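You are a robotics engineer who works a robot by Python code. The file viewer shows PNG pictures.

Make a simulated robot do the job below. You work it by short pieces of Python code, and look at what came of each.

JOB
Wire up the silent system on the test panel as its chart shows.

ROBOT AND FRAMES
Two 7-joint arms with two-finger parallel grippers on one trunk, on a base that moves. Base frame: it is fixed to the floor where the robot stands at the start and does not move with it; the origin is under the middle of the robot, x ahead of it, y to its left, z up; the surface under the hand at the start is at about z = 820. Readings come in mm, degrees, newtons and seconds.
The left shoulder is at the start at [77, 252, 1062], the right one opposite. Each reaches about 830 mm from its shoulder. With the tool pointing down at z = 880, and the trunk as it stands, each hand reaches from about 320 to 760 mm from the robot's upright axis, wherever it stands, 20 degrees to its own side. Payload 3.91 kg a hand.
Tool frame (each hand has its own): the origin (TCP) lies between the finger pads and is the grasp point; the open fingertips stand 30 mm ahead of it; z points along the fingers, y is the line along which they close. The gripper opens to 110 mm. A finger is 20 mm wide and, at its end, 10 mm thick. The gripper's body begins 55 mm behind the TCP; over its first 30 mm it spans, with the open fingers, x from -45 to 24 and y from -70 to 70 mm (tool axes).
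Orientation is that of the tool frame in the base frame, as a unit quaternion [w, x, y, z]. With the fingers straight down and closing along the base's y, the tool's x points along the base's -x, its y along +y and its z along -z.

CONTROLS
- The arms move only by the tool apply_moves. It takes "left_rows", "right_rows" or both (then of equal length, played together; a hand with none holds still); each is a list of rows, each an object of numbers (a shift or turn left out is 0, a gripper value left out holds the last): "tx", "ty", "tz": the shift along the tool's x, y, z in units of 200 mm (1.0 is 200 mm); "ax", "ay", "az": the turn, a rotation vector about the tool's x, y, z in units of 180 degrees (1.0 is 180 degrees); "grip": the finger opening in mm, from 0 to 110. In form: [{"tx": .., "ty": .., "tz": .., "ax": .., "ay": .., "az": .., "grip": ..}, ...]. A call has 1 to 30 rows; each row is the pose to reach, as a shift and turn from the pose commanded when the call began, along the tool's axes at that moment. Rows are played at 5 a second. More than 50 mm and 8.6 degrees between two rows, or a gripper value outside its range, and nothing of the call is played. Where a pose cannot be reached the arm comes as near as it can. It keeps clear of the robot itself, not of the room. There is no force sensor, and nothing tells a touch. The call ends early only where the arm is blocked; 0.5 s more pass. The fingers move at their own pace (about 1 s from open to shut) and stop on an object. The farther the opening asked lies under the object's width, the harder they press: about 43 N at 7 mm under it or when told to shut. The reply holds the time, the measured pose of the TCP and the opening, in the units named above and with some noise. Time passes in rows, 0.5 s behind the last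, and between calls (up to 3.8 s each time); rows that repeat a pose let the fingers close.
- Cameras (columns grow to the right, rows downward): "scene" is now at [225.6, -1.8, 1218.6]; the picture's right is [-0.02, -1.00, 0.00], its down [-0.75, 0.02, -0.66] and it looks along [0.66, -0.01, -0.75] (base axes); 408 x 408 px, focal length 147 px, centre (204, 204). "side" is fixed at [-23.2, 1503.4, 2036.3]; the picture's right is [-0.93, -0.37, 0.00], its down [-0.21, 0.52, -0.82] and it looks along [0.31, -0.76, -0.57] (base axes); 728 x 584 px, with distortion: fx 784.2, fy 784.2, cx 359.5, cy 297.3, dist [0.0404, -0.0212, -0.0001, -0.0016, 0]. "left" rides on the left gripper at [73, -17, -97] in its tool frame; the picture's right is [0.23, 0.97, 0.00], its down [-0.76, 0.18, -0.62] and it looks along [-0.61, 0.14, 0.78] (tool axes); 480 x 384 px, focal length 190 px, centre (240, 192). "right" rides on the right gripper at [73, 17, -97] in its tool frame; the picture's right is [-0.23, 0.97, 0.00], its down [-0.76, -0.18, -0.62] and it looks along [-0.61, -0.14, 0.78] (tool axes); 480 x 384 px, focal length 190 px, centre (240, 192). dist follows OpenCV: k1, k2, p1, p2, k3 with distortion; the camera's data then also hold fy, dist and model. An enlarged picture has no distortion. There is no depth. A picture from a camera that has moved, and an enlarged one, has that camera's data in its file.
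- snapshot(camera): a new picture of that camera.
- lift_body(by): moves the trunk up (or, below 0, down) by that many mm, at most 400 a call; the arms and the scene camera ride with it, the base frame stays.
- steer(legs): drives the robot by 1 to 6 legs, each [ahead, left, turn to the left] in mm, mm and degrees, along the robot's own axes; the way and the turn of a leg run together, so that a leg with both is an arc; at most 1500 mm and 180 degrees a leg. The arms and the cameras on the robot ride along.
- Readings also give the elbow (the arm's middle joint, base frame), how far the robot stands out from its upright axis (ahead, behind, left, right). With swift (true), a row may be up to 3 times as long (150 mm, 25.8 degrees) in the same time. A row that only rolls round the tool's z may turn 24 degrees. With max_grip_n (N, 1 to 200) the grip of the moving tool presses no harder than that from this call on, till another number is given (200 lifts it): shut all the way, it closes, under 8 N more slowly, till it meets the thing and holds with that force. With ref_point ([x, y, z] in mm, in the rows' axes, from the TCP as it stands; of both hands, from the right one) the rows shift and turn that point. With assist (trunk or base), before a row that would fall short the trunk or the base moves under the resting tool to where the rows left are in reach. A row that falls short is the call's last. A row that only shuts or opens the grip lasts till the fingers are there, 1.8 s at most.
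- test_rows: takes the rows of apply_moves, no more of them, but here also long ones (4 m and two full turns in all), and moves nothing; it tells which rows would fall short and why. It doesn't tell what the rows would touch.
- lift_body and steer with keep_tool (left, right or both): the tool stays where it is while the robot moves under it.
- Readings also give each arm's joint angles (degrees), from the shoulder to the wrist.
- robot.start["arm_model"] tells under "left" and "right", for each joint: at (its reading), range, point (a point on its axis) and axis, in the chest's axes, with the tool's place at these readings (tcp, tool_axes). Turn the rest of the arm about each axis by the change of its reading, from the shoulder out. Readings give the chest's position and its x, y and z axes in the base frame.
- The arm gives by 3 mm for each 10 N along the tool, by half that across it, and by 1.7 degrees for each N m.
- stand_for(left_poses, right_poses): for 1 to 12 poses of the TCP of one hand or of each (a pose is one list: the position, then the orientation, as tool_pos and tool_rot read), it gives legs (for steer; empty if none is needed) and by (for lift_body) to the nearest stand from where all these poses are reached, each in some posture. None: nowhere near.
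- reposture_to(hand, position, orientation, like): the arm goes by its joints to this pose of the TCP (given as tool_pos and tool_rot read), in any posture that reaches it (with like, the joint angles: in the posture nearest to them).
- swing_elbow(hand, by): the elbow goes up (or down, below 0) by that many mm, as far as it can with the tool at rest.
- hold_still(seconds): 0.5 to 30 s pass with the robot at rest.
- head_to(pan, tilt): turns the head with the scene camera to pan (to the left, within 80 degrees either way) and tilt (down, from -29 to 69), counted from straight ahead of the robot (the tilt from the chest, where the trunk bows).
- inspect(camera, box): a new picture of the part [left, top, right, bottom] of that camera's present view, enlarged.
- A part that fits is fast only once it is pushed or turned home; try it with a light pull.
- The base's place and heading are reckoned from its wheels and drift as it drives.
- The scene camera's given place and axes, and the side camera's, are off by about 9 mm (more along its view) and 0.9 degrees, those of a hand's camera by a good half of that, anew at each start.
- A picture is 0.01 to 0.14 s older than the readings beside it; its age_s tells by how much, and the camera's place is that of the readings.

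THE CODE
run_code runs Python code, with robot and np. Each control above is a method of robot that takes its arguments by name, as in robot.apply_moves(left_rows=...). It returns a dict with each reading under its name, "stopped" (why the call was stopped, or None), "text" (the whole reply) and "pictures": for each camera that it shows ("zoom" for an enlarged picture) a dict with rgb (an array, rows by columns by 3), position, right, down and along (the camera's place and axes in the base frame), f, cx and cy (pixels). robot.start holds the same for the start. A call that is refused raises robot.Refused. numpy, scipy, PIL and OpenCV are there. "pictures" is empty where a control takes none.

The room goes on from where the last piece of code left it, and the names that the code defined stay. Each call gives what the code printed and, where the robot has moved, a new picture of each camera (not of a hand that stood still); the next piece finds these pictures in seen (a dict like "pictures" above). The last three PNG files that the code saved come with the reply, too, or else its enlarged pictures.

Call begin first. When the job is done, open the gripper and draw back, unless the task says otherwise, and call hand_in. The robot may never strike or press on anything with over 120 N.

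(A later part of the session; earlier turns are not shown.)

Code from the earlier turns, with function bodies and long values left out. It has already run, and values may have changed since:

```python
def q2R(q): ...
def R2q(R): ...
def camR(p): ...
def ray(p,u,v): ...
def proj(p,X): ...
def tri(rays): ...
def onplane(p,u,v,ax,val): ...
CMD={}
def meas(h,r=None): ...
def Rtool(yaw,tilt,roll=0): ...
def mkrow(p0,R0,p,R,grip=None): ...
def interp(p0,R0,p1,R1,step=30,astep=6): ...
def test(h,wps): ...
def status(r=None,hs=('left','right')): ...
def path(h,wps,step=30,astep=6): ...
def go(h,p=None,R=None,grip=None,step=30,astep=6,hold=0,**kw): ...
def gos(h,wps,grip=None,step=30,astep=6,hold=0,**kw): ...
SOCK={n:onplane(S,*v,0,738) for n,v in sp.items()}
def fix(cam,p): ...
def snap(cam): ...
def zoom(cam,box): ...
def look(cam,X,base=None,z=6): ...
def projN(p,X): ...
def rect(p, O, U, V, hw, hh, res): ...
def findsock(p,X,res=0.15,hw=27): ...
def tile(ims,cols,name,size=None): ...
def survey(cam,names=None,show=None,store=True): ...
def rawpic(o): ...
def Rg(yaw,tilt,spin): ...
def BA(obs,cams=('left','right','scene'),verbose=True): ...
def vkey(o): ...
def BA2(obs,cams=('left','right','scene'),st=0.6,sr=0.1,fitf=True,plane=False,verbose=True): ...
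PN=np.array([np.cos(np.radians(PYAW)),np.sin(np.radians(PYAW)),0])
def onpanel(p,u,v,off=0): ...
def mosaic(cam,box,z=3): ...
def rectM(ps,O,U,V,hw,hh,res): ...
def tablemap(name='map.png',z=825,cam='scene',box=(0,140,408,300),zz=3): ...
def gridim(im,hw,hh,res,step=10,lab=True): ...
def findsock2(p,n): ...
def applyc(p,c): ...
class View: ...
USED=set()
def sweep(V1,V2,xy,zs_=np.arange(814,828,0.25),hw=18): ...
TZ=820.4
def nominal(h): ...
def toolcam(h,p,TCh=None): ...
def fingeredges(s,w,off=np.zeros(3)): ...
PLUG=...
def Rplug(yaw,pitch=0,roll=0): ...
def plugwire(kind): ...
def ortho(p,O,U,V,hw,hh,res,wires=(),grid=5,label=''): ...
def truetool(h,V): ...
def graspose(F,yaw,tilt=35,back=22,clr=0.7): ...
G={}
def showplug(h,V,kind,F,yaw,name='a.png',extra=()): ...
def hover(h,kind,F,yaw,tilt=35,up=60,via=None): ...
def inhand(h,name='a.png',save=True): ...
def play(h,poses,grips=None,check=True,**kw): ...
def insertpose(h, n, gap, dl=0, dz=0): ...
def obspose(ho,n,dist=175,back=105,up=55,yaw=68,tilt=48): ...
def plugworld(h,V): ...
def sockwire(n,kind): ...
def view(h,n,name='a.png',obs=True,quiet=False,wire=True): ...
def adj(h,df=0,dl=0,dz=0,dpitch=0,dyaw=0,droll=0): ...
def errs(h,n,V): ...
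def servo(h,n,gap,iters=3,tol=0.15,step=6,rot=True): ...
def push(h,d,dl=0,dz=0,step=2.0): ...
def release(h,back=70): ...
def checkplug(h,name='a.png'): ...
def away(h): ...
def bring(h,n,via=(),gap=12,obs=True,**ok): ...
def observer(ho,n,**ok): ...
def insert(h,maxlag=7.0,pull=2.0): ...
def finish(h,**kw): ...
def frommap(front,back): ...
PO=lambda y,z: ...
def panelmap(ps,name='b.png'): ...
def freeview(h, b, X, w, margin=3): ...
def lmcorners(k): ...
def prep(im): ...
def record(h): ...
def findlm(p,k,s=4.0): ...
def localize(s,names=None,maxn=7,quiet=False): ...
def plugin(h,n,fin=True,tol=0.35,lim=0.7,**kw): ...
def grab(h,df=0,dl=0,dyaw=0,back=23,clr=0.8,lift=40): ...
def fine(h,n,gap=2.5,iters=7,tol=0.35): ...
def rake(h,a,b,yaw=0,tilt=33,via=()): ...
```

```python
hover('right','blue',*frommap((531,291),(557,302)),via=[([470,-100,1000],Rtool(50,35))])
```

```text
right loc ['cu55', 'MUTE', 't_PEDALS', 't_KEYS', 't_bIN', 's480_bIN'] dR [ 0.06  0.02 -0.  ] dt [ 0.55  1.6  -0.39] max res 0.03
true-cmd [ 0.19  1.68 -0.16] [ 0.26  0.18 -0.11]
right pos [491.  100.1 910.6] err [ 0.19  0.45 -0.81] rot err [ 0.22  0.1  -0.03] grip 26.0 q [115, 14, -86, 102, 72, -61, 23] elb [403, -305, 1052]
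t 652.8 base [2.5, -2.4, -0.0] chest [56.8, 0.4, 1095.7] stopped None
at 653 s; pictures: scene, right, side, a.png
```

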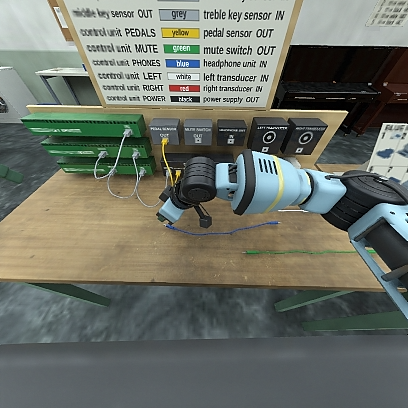

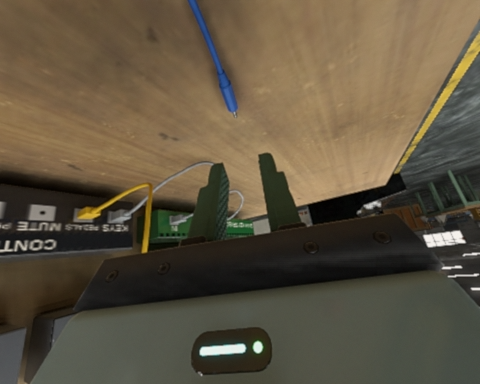

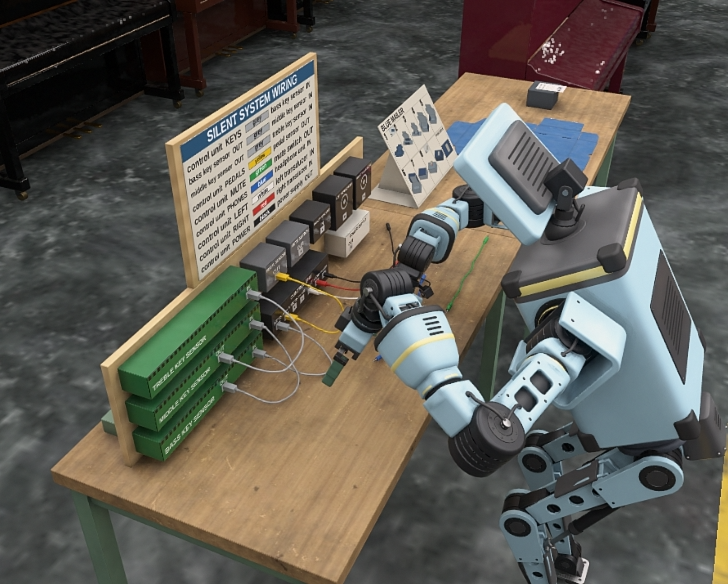

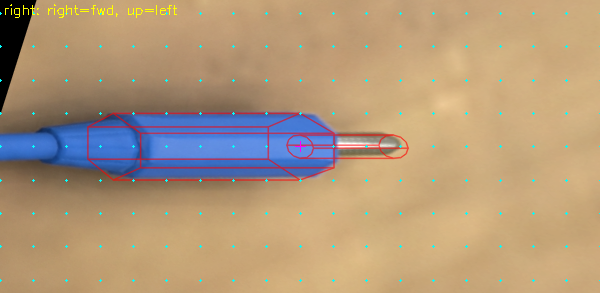

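```python
grab('right',0.6,0,0,clr=0.5,back=22,lift=50)
bring('right','PHONES',via=[([520,0,905],Rtool(30,35)),([580,0,905],Rtool(0,35))],dist=135,back=115,up=205,yaw=72,tilt=33)
view('right','PHONES');status()
```

```text
right loc ['t_MUTE'] dR [ 0.01 -0.03  0.01] dt [-0.03  0.15  0.29] max res 0.01
off [-1.33  1.04 -0.28]
right loc ['MUTE'] dR [ 0.02 -0.07  0.1 ] dt [-0.18  1.32  0.84] max res 0.02
apex height 1.068746079109701 err [-0.27 -0.26  0.55]
grip 7.8
grip 7.8
  servo 6 tip [-18.62   0.55   1.1 ] ang [-0.1  -0.04 -0.1 ]
  servo 6 tip [-11.26  -1.08  -0.67] ang [-0.15 -0.03 -0.1 ]
right loc ['MUTE', 't_PEDALS', 't_RIGHT', 't_KEYS', 't_POWER', 'psu'] dR [ 0.1  -0.    0.06] dt [ 1.18 -0.57 -0.61] max res 0.08
model: tip depth -11.26 left -1.08 up -0.67 | yaw -0.15 pitch(up) -0.03 roll -0.10 | body gap 25.26
left loc ['mute24', 't_KEYS', 'mute', 'mute-24', 't_PEDALS', 'cu55', 'MUTE'] dR [-0.05  0.08  0.01] dt [-0.1  -0.95 -1.1 ] max res 0.05
left pos [ 635.3  151.5 1074.4] err [-0.7  -0.41 -0.81] rot err [-0.04  0.05  0.23] grip 110.1 q [131, 34, -81, 73, 111, -78, -31] elb [358, 418, 1142]
right pos [689.2  13.1 895.4] err [ 0.16 -0.87 -0.14] rot err [-0.17 -0.01 -0.21] grip 7.8 q [114, 2, -85, 63, 50, -76, 67] elb [406, -234, 1049]
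t 667.4 base [2.5, -2.4, -0.0] chest [54.7, -0.4, 1097.7] stopped None
at 667 s; pictures: scene, right, left, side, a.png
```

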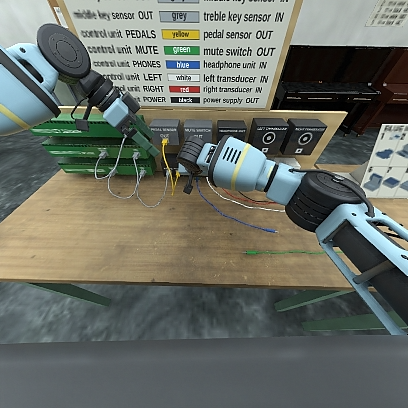

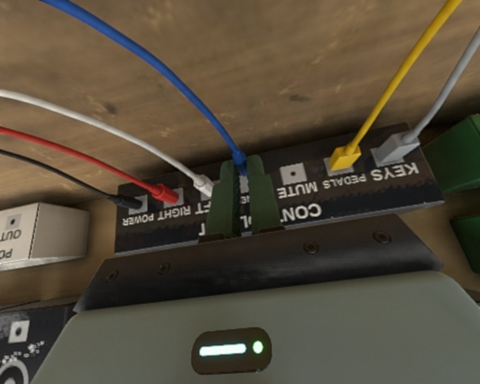

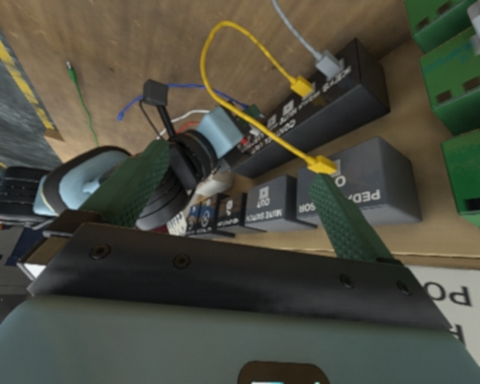

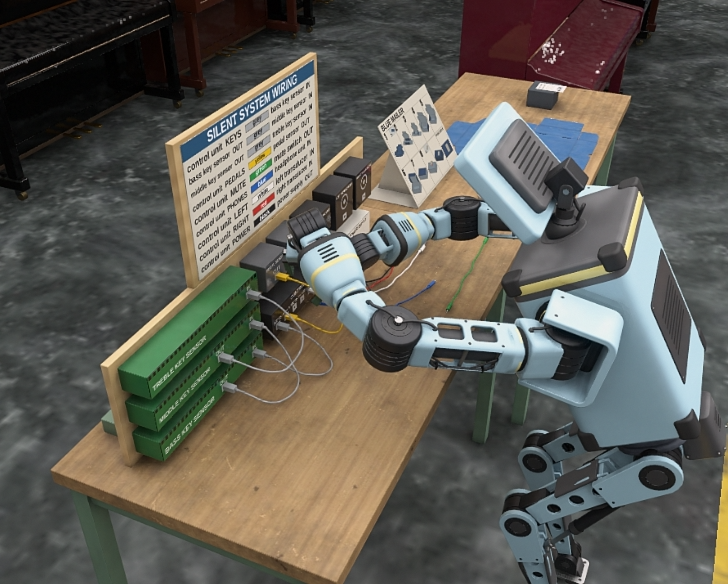

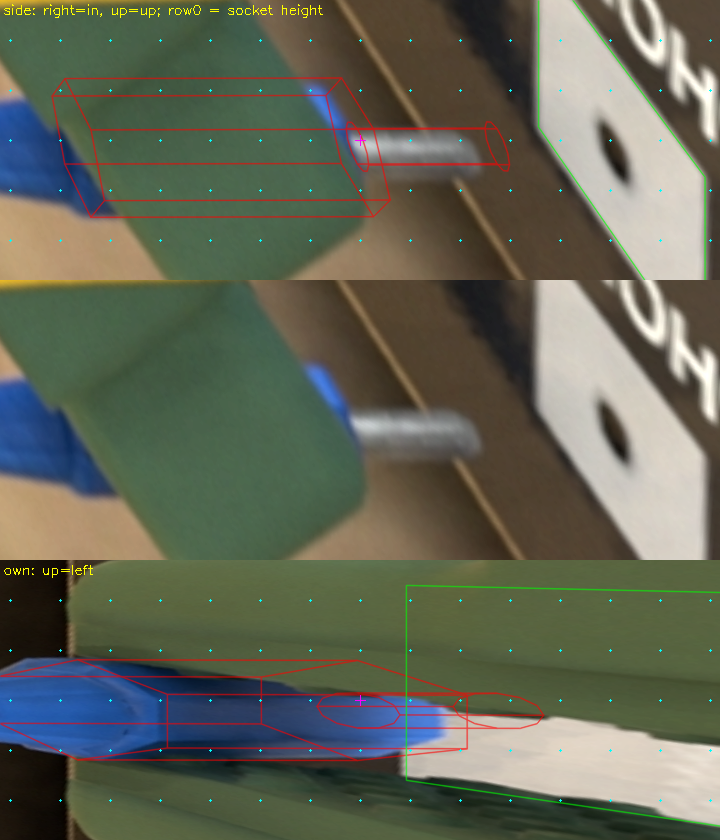

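```python
PLUG['blue'].update(tl=13.5,W=9.7,H=8.4)
adj('right',-2.1,0.3,-0.65);fine('right','PHONES',tol=0.25);view('right','PHONES',quiet=True)
```

```text
fine 6 tip [-13.86  -0.78  -1.32] ang [-0.15 -0.03 -0.1 ]
  fine 5 tip [-3.15  0.81 -0.61] ang [-0.12 -0.12 -0.12]
  fine 5 tip [-3.09 -0.29 -0.6 ] ang [-0.14 -0.09 -0.15]
  fine 5 tip [-2.56 -0.37 -0.54] ang [-0.12 -0.07 -0.16]
  fine 5 tip [-2.61 -0.    0.3 ] ang [-0.19 -0.11 -0.16]
model: tip depth -2.61 left -0.00 up 0.30 | yaw -0.19 pitch(up) -0.11 roll -0.16 | body gap 16.11
at 672 s; pictures: scene, right, side, a.png
```

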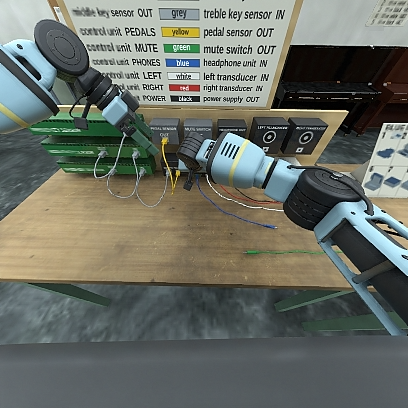

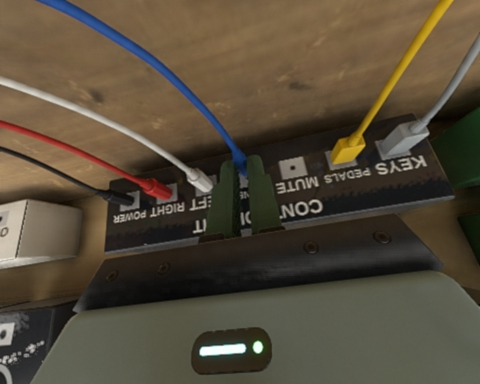

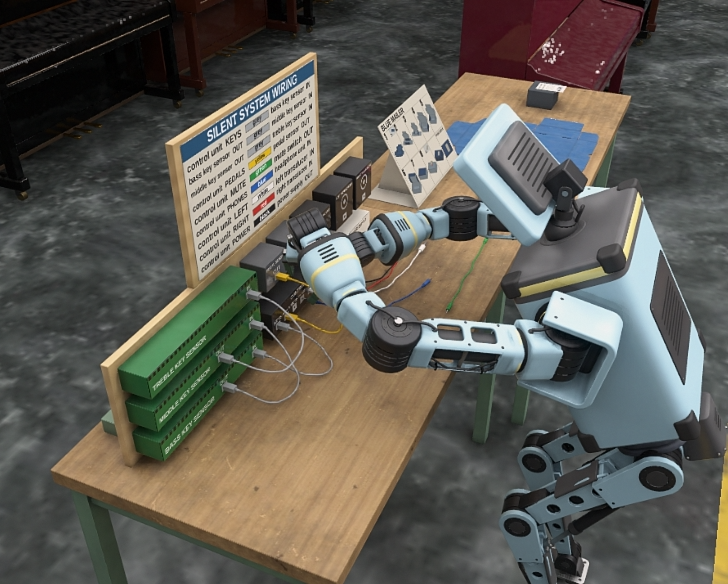

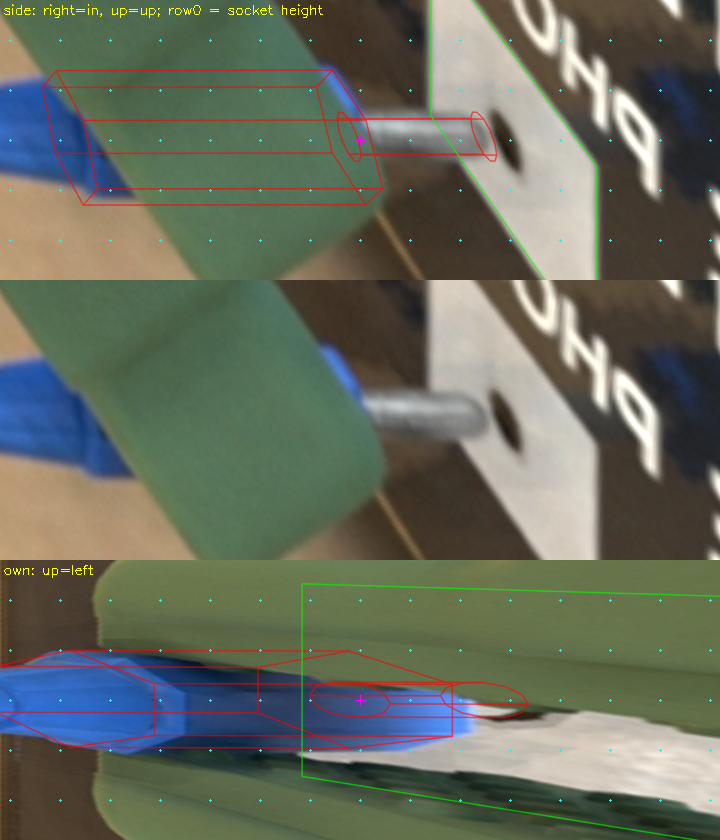

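```python
adj('right',0,0,0.15);push('right',0.7,0,-0.3)
ok=insert('right');print(ok)
if ok: finish('right')
else: view('right','PHONES',quiet=True)
```

```text
push +0.7: 5 tip [-1.66  0.01 -0.1 ] ang [-0.13 -0.03 -0.13] body gap 15.16 grip 7.8
  push +3.7: 5 tip [ 2.27 -0.11 -0.44] ang [-0.23  0.01 -0.15] body gap 11.23 grip 7.8
  push +4.0: 5 tip [ 4.29 -0.11 -0.37] ang [-0.26 -0.31 -0.14] body gap 9.21 grip 7.8
  push +4.0: 5 tip [ 7.66 -0.17 -0.39] ang [-0.18 -0.31 -0.18] body gap 5.84 grip 7.8
  push +4.0: 5 tip [ 9.82  0.17 -0.41] ang [-0.37 -0.81 -0.23] body gap 3.68 grip 7.8
  push +2.8: 5 tip [13.34  0.09 -0.46] ang [-0.23 -0.62 -0.2 ] body gap 0.16 grip 7.8
  push +2.0: 5 tip [13.81  0.02 -0.43] ang [-0.05 -0.64 -0.11] body gap -0.31 grip 7.8
  push +2.0: 5 tip [13.86  0.27 -0.49] ang [ 0.02 -0.79  0.12] body gap -0.36 grip 7.8
lag 6.97 body gap -0.36
  push -9.0: 5 tip [13.88  0.28 -0.38] ang [0.06 0.03 0.21] body gap -0.38 grip 7.8
moved under pull 0.03
  push +2.7: 6 tip [13.85  0.22 -0.39] ang [ 0.11 -0.3   0.16] body gap -0.35 grip 7.8
True
at 691 s; pictures: scene, right, left, side, a.png, map.png
```

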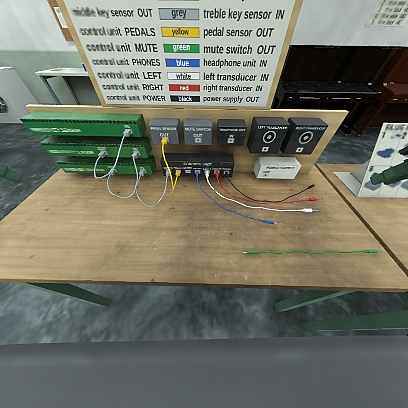

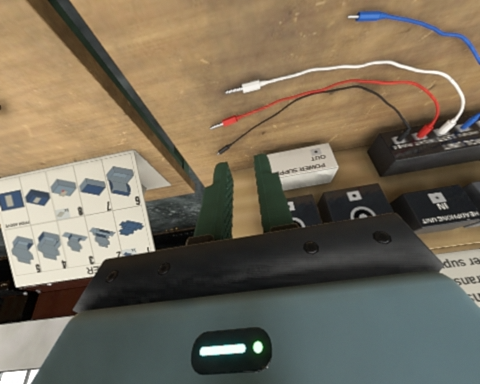

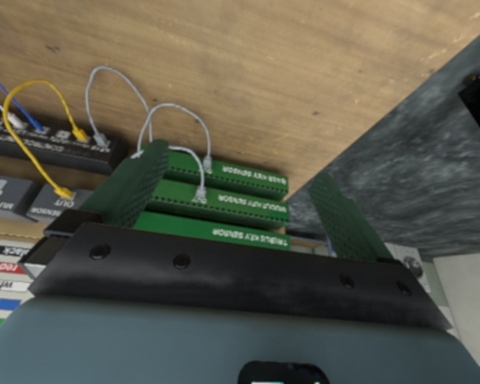

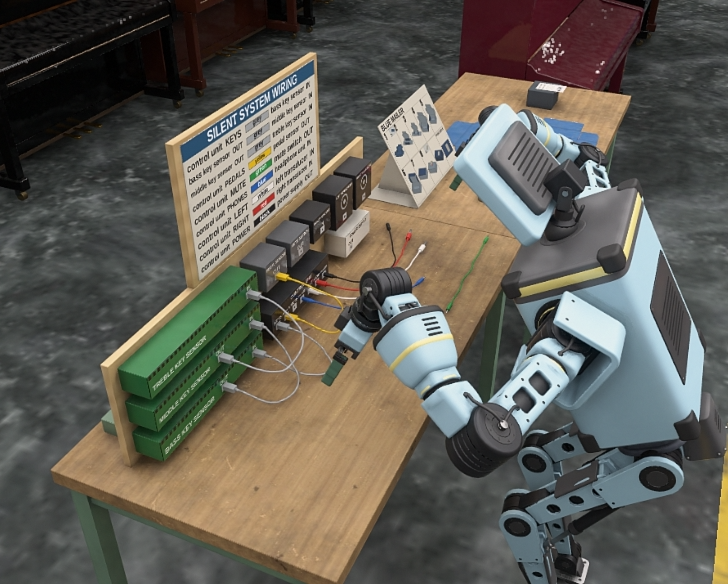

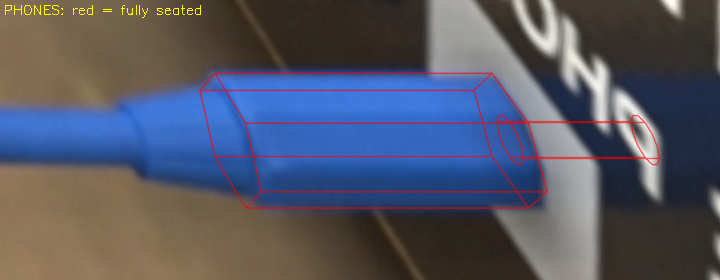

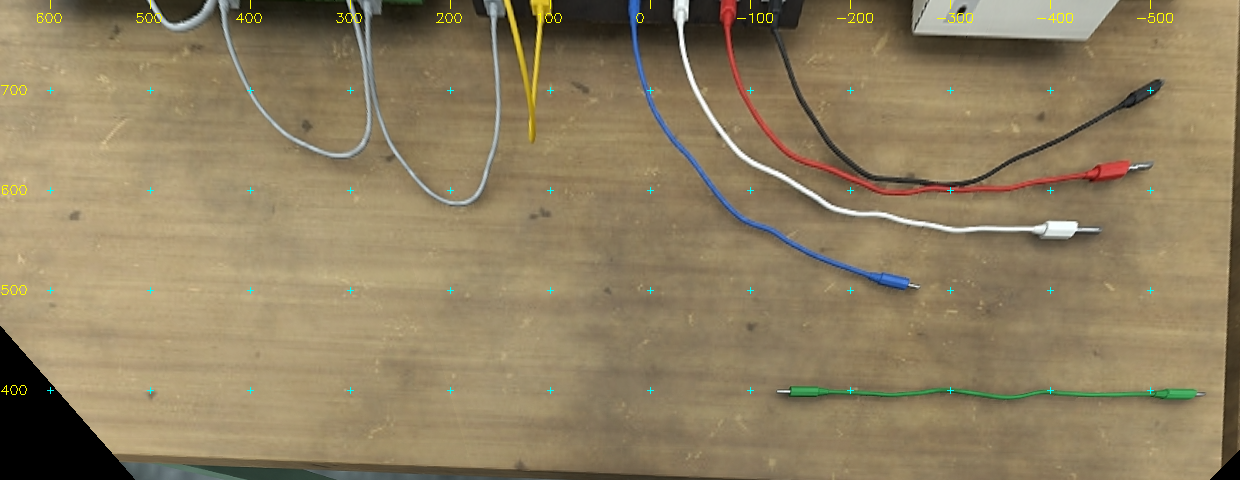

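```python
hover('right','green',(399,-140),90,via=[([450,-280,1000],Rtool(50,35))])
for y in (160,200,240,280): print(y,test('right',[([420,0,895],Rtool(88,35)),([450,y,895],Rtool(88,35))])['text'][:120])
for F,yw in(((440,-145),-125),((420,-110),-120)):
    g1=graspose(F,yw);print(test('left',[([470,100,1000],Rtool(-70,35)),(g1[0]+[0,0,60],g1[1]),g1])['text'][:200])
```

```text
right loc ['cu-30', 't_PHONES', 't_MUTE', 't_PEDALS', 't_KEYS'] dR [ 0.06  0.04 -0.08] dt [ 0.46  2.2  -0.73] max res 0.1
true-cmd [-2.95  2.65 -0.07] [-0.12 -0.14 -0.05]
right pos [ 397.8 -160.9  911.7] err [-1.2   0.12  0.29] rot err [-0.18 -0.1   0.05] grip 25.9 q [98, 62, -66, 130, 98, -67, -26] elb [246, -533, 1024]
t 695.0 base [2.5, -2.4, -0.0] chest [56.8, 0.4, 1092.5] stopped None
160 every row is in reach
200 every row is in reach
240 every row is in reach
280 every row is in reach
every row is in reach
every row is in reach
at 695 s; pictures: scene, right, side, a.png
```

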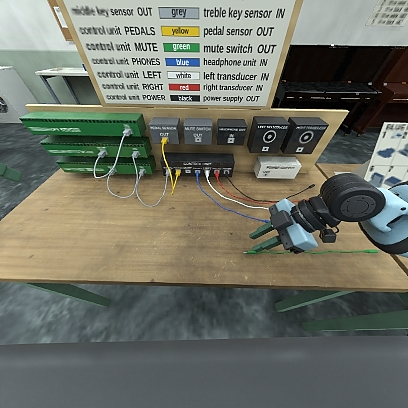

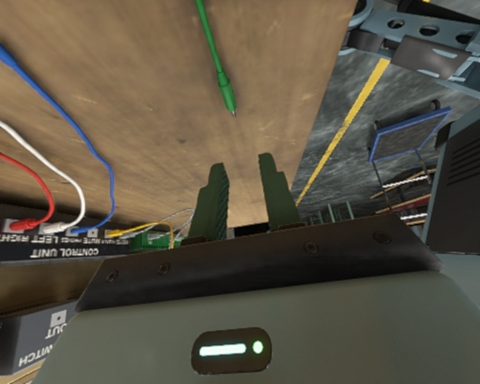

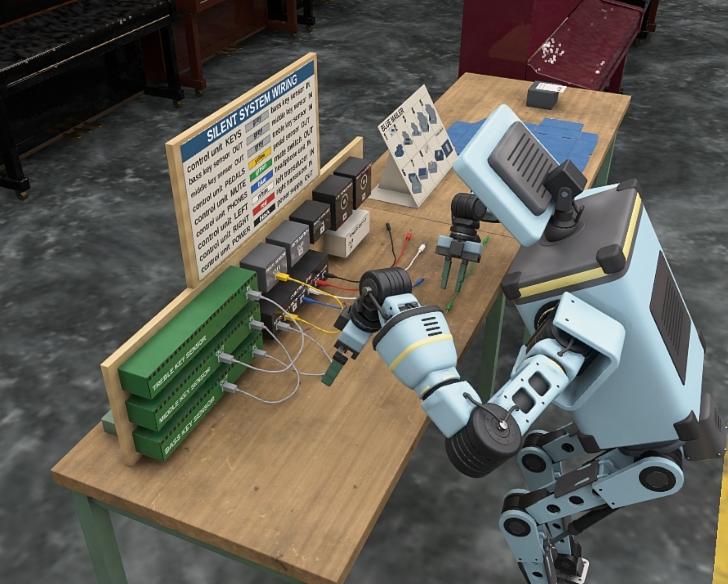

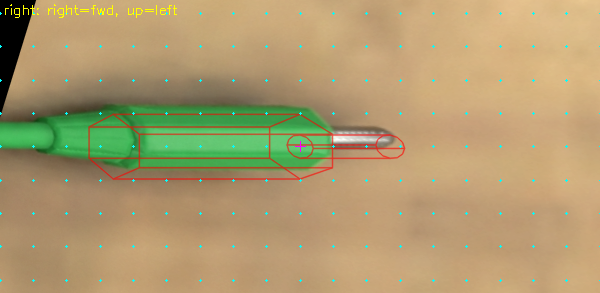

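```python
h='right';grab(h,0,1.2,-1,clr=0.5,back=23,lift=45)
adj(h,-1.0,0.3,0)
gos(h,[([415,0,895],Rtool(88,35)),([450,230,895],Rtool(85,35)),([480,100,915],Rtool(50,35)),([530,15,925],Rtool(5,35)),insertpose(h,'MUTE',20,dl=-28,dz=25),insertpose(h,'MUTE',20,dl=-10,dz=20),insertpose(h,'MUTE',18)],step=20,astep=5)
observer('left','MUTE',dist=135,back=115,up=215,yaw=72,tilt=33)
servo(h,'MUTE',12,iters=1);view(h,'MUTE');status()
```

```text
right no landmarks seen
off [-1.44  0.63 -0.39]
right loc ['t_RIGHT'] dR [-0.02  0.03  0.13] dt [-0.51  0.92 -0.27] max res 0.02
apex height 0.4625887057761702 err [-0.89  0.61  0.  ]
grip 7.9
grip 7.9
  servo 4 tip [-17.91  -0.03   0.47] ang [ 0.07  0.23 -0.14]
  servo 4 tip [-12.37   0.04  -0.11] ang [ 0.14 -0.43  0.37]
right loc ['t_KEYS', 't_LEFT', 't_RIGHT', 't_POWER'] dR [ 0.   -0.    0.07] dt [ 1.57  0.66 -0.23] max res 0.01
model: tip depth -12.37 left 0.04 up -0.11 | yaw 0.14 pitch(up) -0.43 roll 0.37 | body gap 25.87
left loc ['t_tIN', 't_mIN', 'pedal-24', 'mute24', 't_KEYS', 'mute', 't_PEDALS'] dR [-0.06  0.02 -0.02] dt [-0.46 -1.34 -0.84] max res 0.03
left pos [ 635.6  192.5 1085. ] err [-2.05 -1.33 -0.25] rot err [-0.12  0.07  0.05] grip 110.1 q [130, 37, -76, 71, 110, -84, -35] elb [351, 434, 1136]
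right pos [691.   56.4 897.1] err [0.37 0.11 0.53] rot err [0.19 0.22 0.21] grip 7.9 q [110, -6, -75, 54, 42, -79, 62] elb [395, -186, 1028]
t 715.4 base [2.5, -2.4, -0.0] chest [56.8, 0.5, 1092.0] stopped None
at 715 s; pictures: scene, right, left, side, a.png
```

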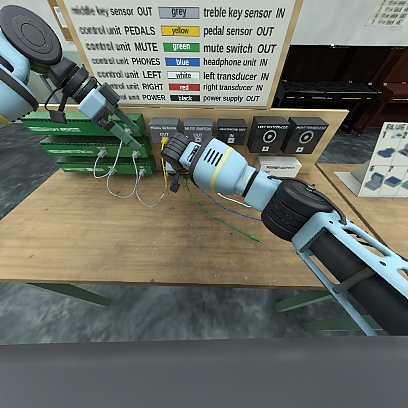

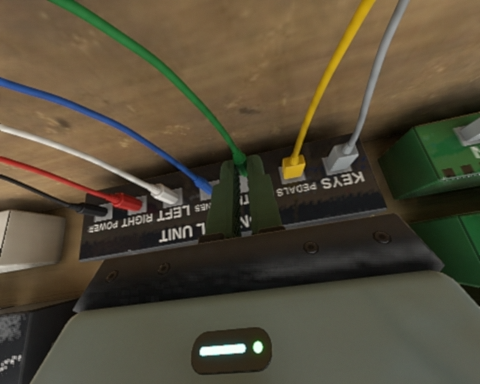

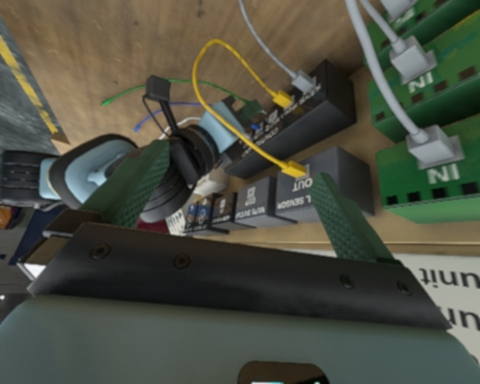

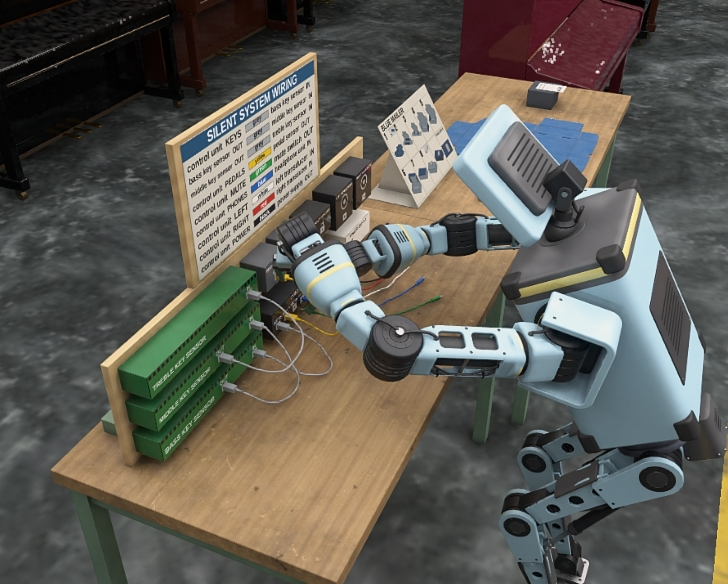

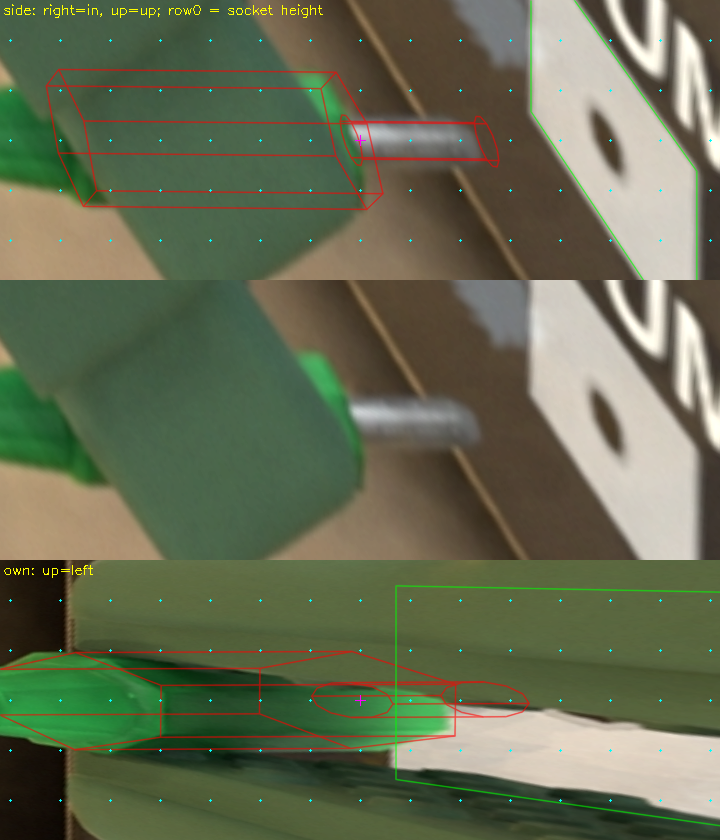

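```python
adj('right',-1.3,0,-0.05);plugin('right','MUTE',tol=0.25,lim=0.55,fin=False)
```

```text
fine 4 tip [-13.67   0.03  -0.15] ang [ 0.14 -0.43  0.37]
  fine 4 tip [-2.88  1.08 -0.22] ang [ 0.17 -0.33  0.32]
  fine 5 tip [-2.53 -0.5  -0.55] ang [ 0.16 -0.34  0.33]
  fine 4 tip [-1.9   0.04  0.06] ang [ 0.17 -0.43  0.31]
  push +3.9: 5 tip [ 1.4  -0.46  0.44] ang [ 0.14 -0.45  0.3 ] body gap 12.10 grip 7.9
  push +4.0: 5 tip [ 4.12 -0.09 -0.11] ang [ 0.08 -0.54  0.31] body gap 9.38 grip 7.9
  push +4.0: 4 tip [ 7.48 -0.11 -0.12] ang [ 0.13 -0.4   0.25] body gap 6.02 grip 7.9
  push +4.0: 4 tip [ 9.64  0.   -0.13] ang [-0.22 -0.82  0.07] body gap 3.86 grip 7.9
  push +2.6: 5 tip [12.76  0.01 -0.19] ang [-0.02 -0.83  0.2 ] body gap 0.74 grip 7.9
  push +2.0: 4 tip [13.97  0.08 -0.22] ang [-0.21 -0.83  0.09] body gap -0.47 grip 7.9
  push +2.0: 4 tip [13.88  0.08 -0.27] ang [-0.12 -1.25  0.15] body gap -0.38 grip 7.9
lag 6.77 body gap -0.38
  push -8.8: 5 tip [13.8   0.04 -0.09] ang [0.07 0.02 0.3 ] body gap -0.30 grip 7.9
moved under pull -0.08
  push +2.7: 5 tip [13.98  0.11 -0.15] ang [-0.03 -0.09  0.22] body gap -0.48 grip 7.9
holds True
model: tip depth 13.98 left 0.11 up -0.15 | yaw -0.03 pitch(up) -0.09 roll 0.22 | body gap -0.48
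at 727 s; pictures: scene, right, side, a.png
```

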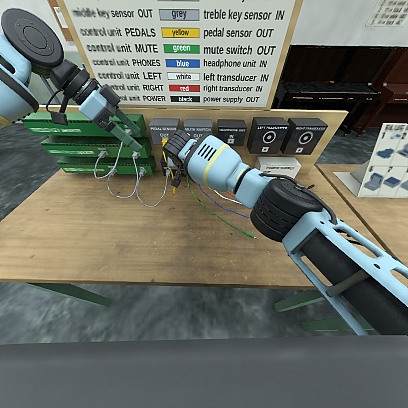

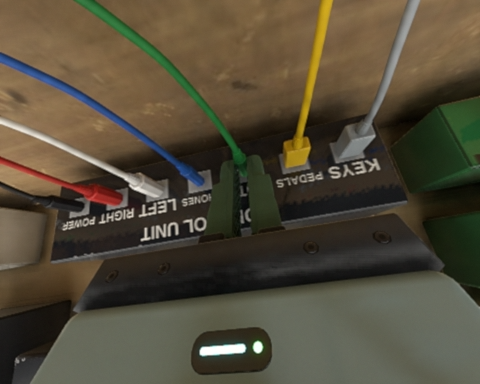

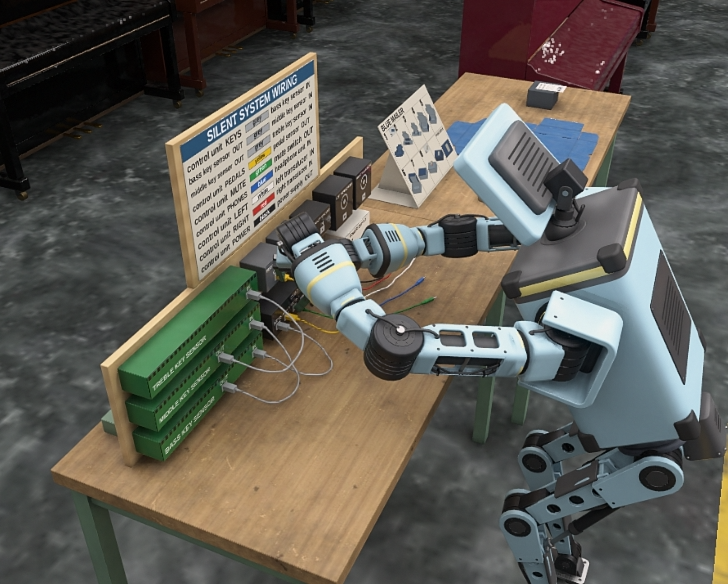

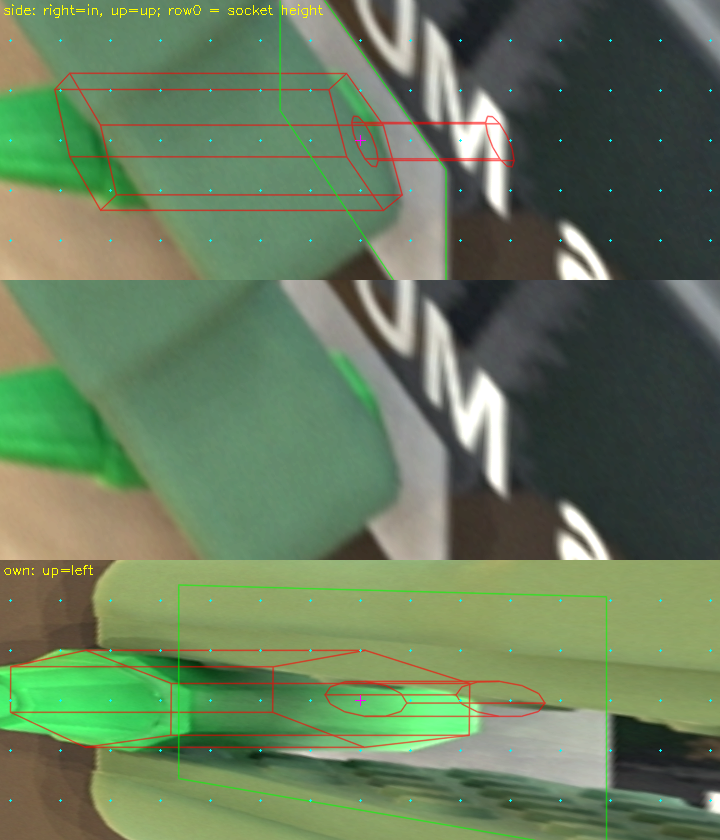

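```python
h='right';go(h,grip=19,hold=2);p,R=CMD[h]
gos(h,[(p+[0,0,20]-PN*10,R),(p+[0,-40,24]-PN*14,R),(p+[0,-45,50]-PN*70,R)],step=12);USED.add('MUTE')
checkplug(h);away('left');away('right');tablemap()
```

```text
at 738 s; pictures: scene, right, left, side, a.png, map.png
```

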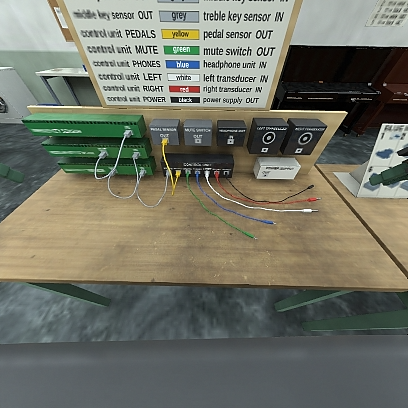

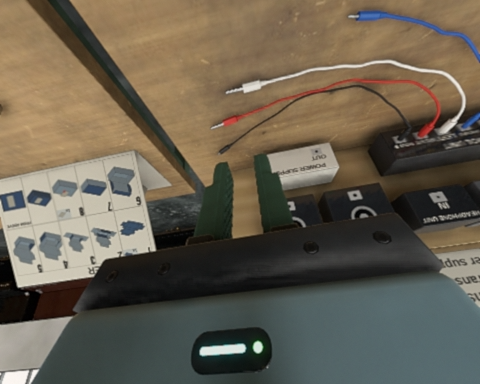

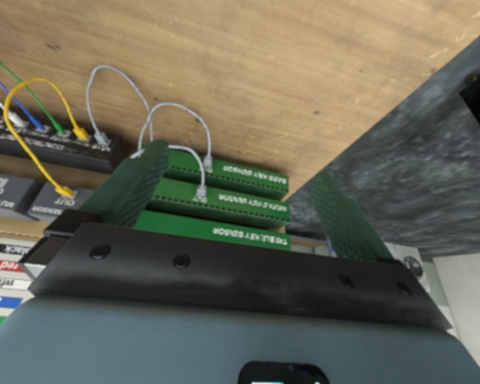

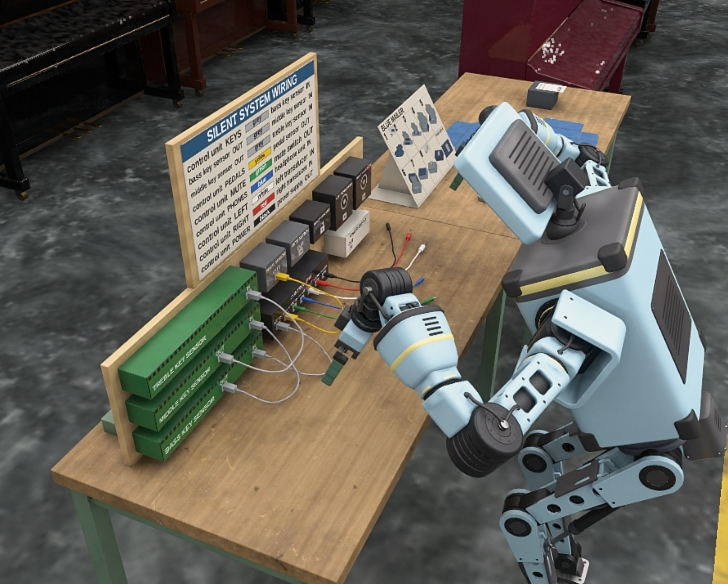

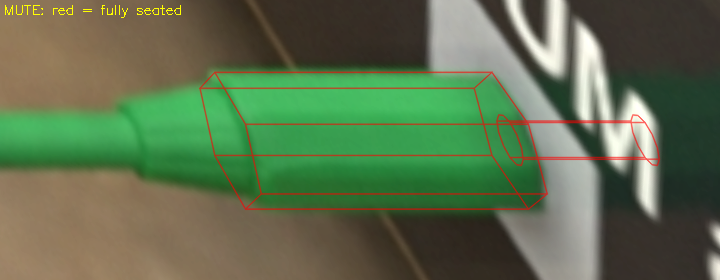

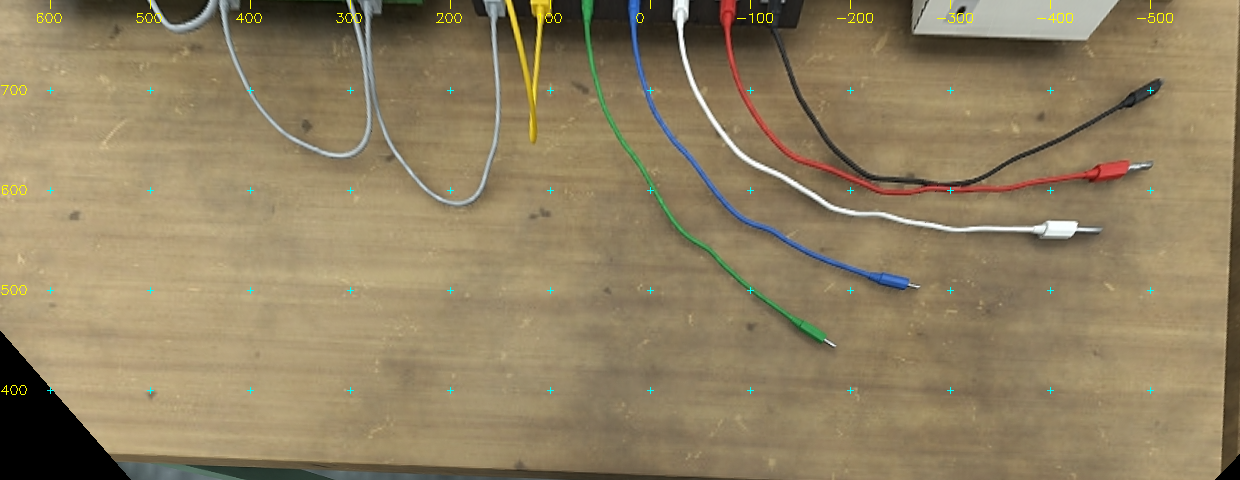

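```python
hover('left','green',*frommap((825,339),(802,324)),via=[([450,150,1040],Rtool(-60,35)),([450,-50,1000],Rtool(-100,35))])
```

```text
left no landmarks seen
true-cmd [-1.81  0.44  2.45] [-0.04  0.21  0.09]
left pos [ 460.8 -158.3  913.4] err [-1.68 -0.9   1.99] rot err [-0.16  0.17  0.15] grip 25.4 q [114, 0, -84, 74, 110, -72, -53] elb [405, 219, 1049]
t 743.2 base [2.5, -2.4, -0.0] chest [55.3, 0.4, 1094.0] stopped None
at 743 s; pictures: scene, left, side, a.png
```

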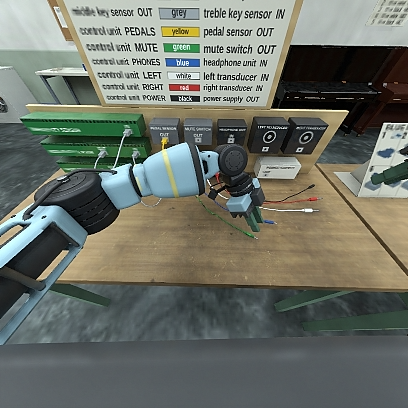

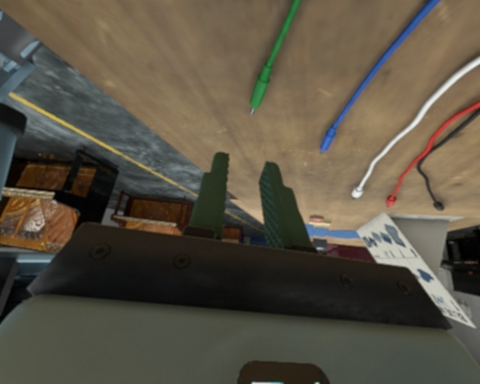

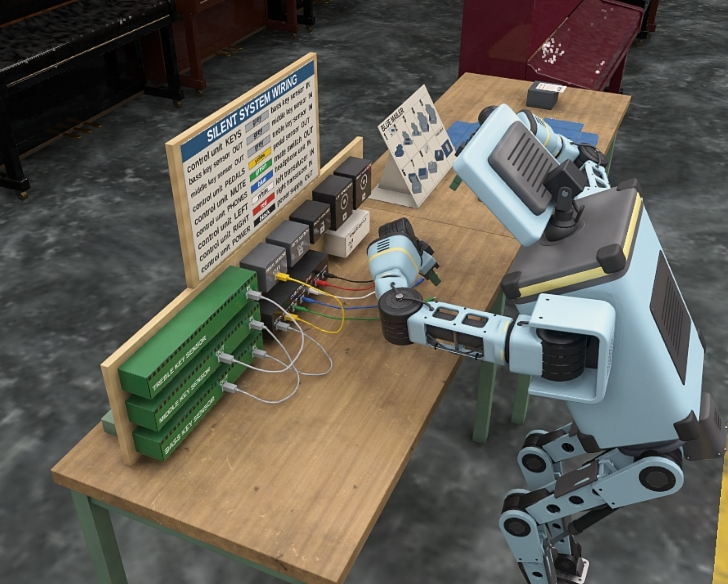

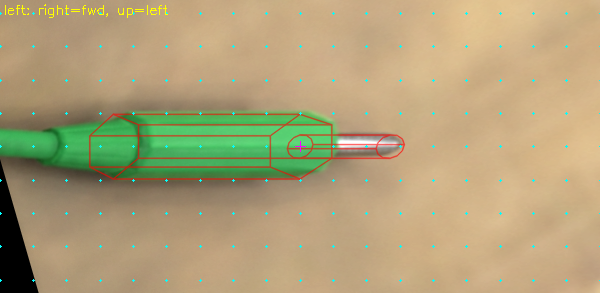

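```python
grab('left',0.6,0.2,0,clr=0.5,back=23,lift=40)
bring('left','mute',via=[([510,-110,960],Rtool(-85,35)),([580,-30,1035],Rtool(-30,35))],up=55)
view('left','mute');status()
```

```text
left no landmarks seen
off [-1.63  0.62  2.4 ]
left no landmarks seen
apex height 0.5101869483158907 err [ 1.01 -0.25 -0.01]
grip 7.8
grip 7.8
  servo 7 tip [-20.46   0.16   1.01] ang [ 0.07 -0.01 -0.16]
  servo 7 tip [-12.26  -0.85  -0.18] ang [ 0.09 -0.03 -0.13]
left loc ['head24', 'head', 'pedal-24', 'head-24', 'cu-30', 'cu12', 'pedal24'] dR [ 0.07 -0.02 -0.02] dt [-0.57  0.13  0.61] max res 0.05
model: tip depth -12.26 left -0.85 up -0.18 | yaw 0.09 pitch(up) -0.03 roll -0.13 | body gap 25.76
right loc ['ltr25', 'head', 'head24', 't_POWER', 'mute-24', 't_RIGHT', 'mute'] dR [0.05 0.01 0.02] dt [ 0.67  1.26 -0.85] max res 0.03
left pos [ 687.5    8.3 1035. ] err [-2.72 -1.12 -0.45] rot err [-0.22  0.1   0.33] grip 7.8 q [138, 6, -98, 66, 78, -72, 61] elb [394, 258, 1176]
right pos [ 633.6 -162.6 1065.1] err [0.35 0.64 0.24] rot err [-0.03  0.24  0.24] grip 110.1 q [111, 38, -53, 83, 99, -76, -27] elb [348, -436, 1050]
t 758.8 base [2.5, -2.4, -0.0] chest [56.6, 0.0, 1093.6] stopped None
at 759 s; pictures: scene, right, left, side, a.png
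```

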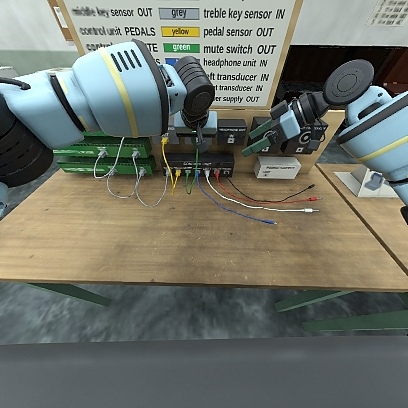

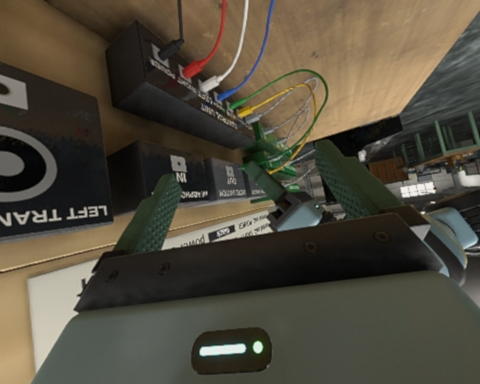

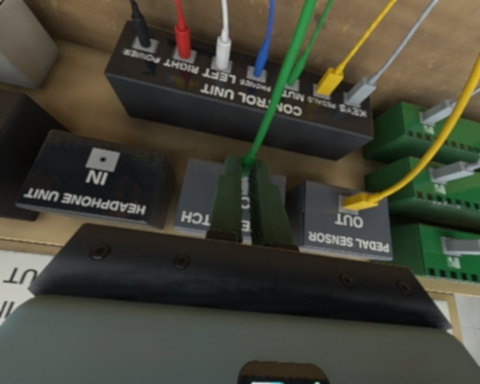

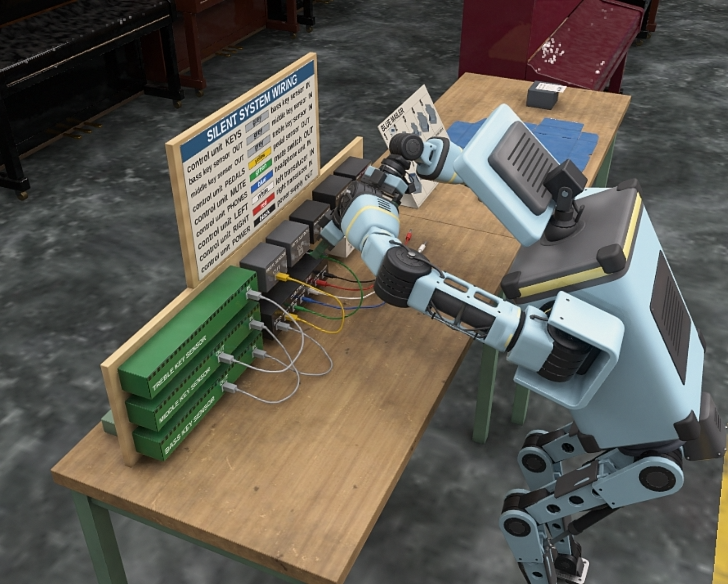

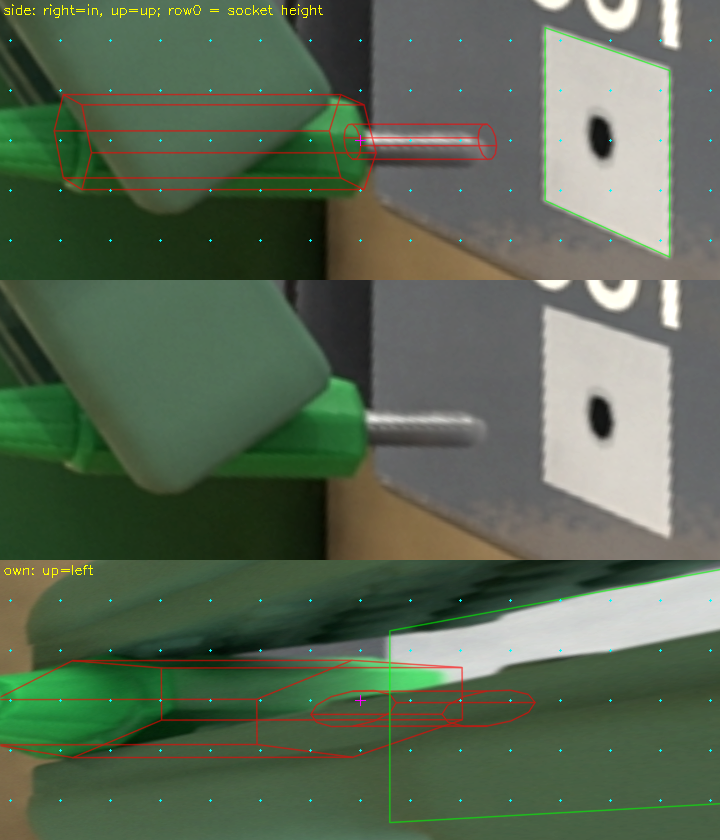

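```python
adj('left',-0.4,0,-0.5,-0.9);servo('left','mute',6,iters=1)
plugin('left','mute',tol=0.25,lim=0.55)
```

```text
servo 7 tip [-12.66  -0.86  -0.89] ang [ 0.09 -0.93 -0.13]
  servo 7 tip [-5.25  0.37  0.74] ang [-0.35 -0.13  0.15]
  fine 7 tip [-5.25  0.37  0.74] ang [-0.35 -0.13  0.15]
  fine 7 tip [-2.66  0.61  0.5 ] ang [-0.27 -0.14  0.2 ]
  fine 7 tip [-2.92  0.19  0.36] ang [-0.28 -0.17  0.19]
  fine 7 tip [-1.93  0.48 -0.2 ] ang [-0.29 -0.13  0.18]
  fine 7 tip [-2.48  0.02  0.16] ang [-0.3  -0.14  0.19]
  push +4.5: 7 tip [ 1.2  -0.12  0.02] ang [-0.3  -0.15  0.18] body gap 12.30 grip 7.8
  push +4.0: 7 tip [4.03 0.11 0.15] ang [-0.27 -0.31  0.25] body gap 9.47 grip 7.8
  push +4.0: 7 tip [7.56 0.13 0.15] ang [-0.16 -0.37  0.24] body gap 5.94 grip 7.8
  push +4.0: 7 tip [9.26 0.03 0.14] ang [-0.12 -0.68  0.33] body gap 4.24 grip 7.8
  push +2.3: 7 tip [12.19 -0.08  0.1 ] ang [-0.15 -0.55  0.29] body gap 1.31 grip 7.8
  push +2.0: 7 tip [13.84 -0.06  0.08] ang [-0.1  -0.72  0.31] body gap -0.34 grip 7.8
  push +2.0: 7 tip [13.87 -0.12  0.05] ang [-0.02 -0.87  0.39] body gap -0.37 grip 7.8
  push +0.6: 7 tip [13.89 -0.15  0.04] ang [-0.07 -0.89  0.38] body gap -0.39 grip 7.8
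lag 7.0 body gap -0.39
  push -9.0: 7 tip [13.84 -0.1   0.16] ang [-0.23  0.11  0.18] body gap -0.34 grip 7.8
moved under pull -0.05
  push +2.7: 7 tip [13.86 -0.08  0.13] ang [-0.32 -0.06  0.16] body gap -0.36 grip 7.8
holds True
at 782 s; pictures: scene, right, left, side, a.png, map.png
```

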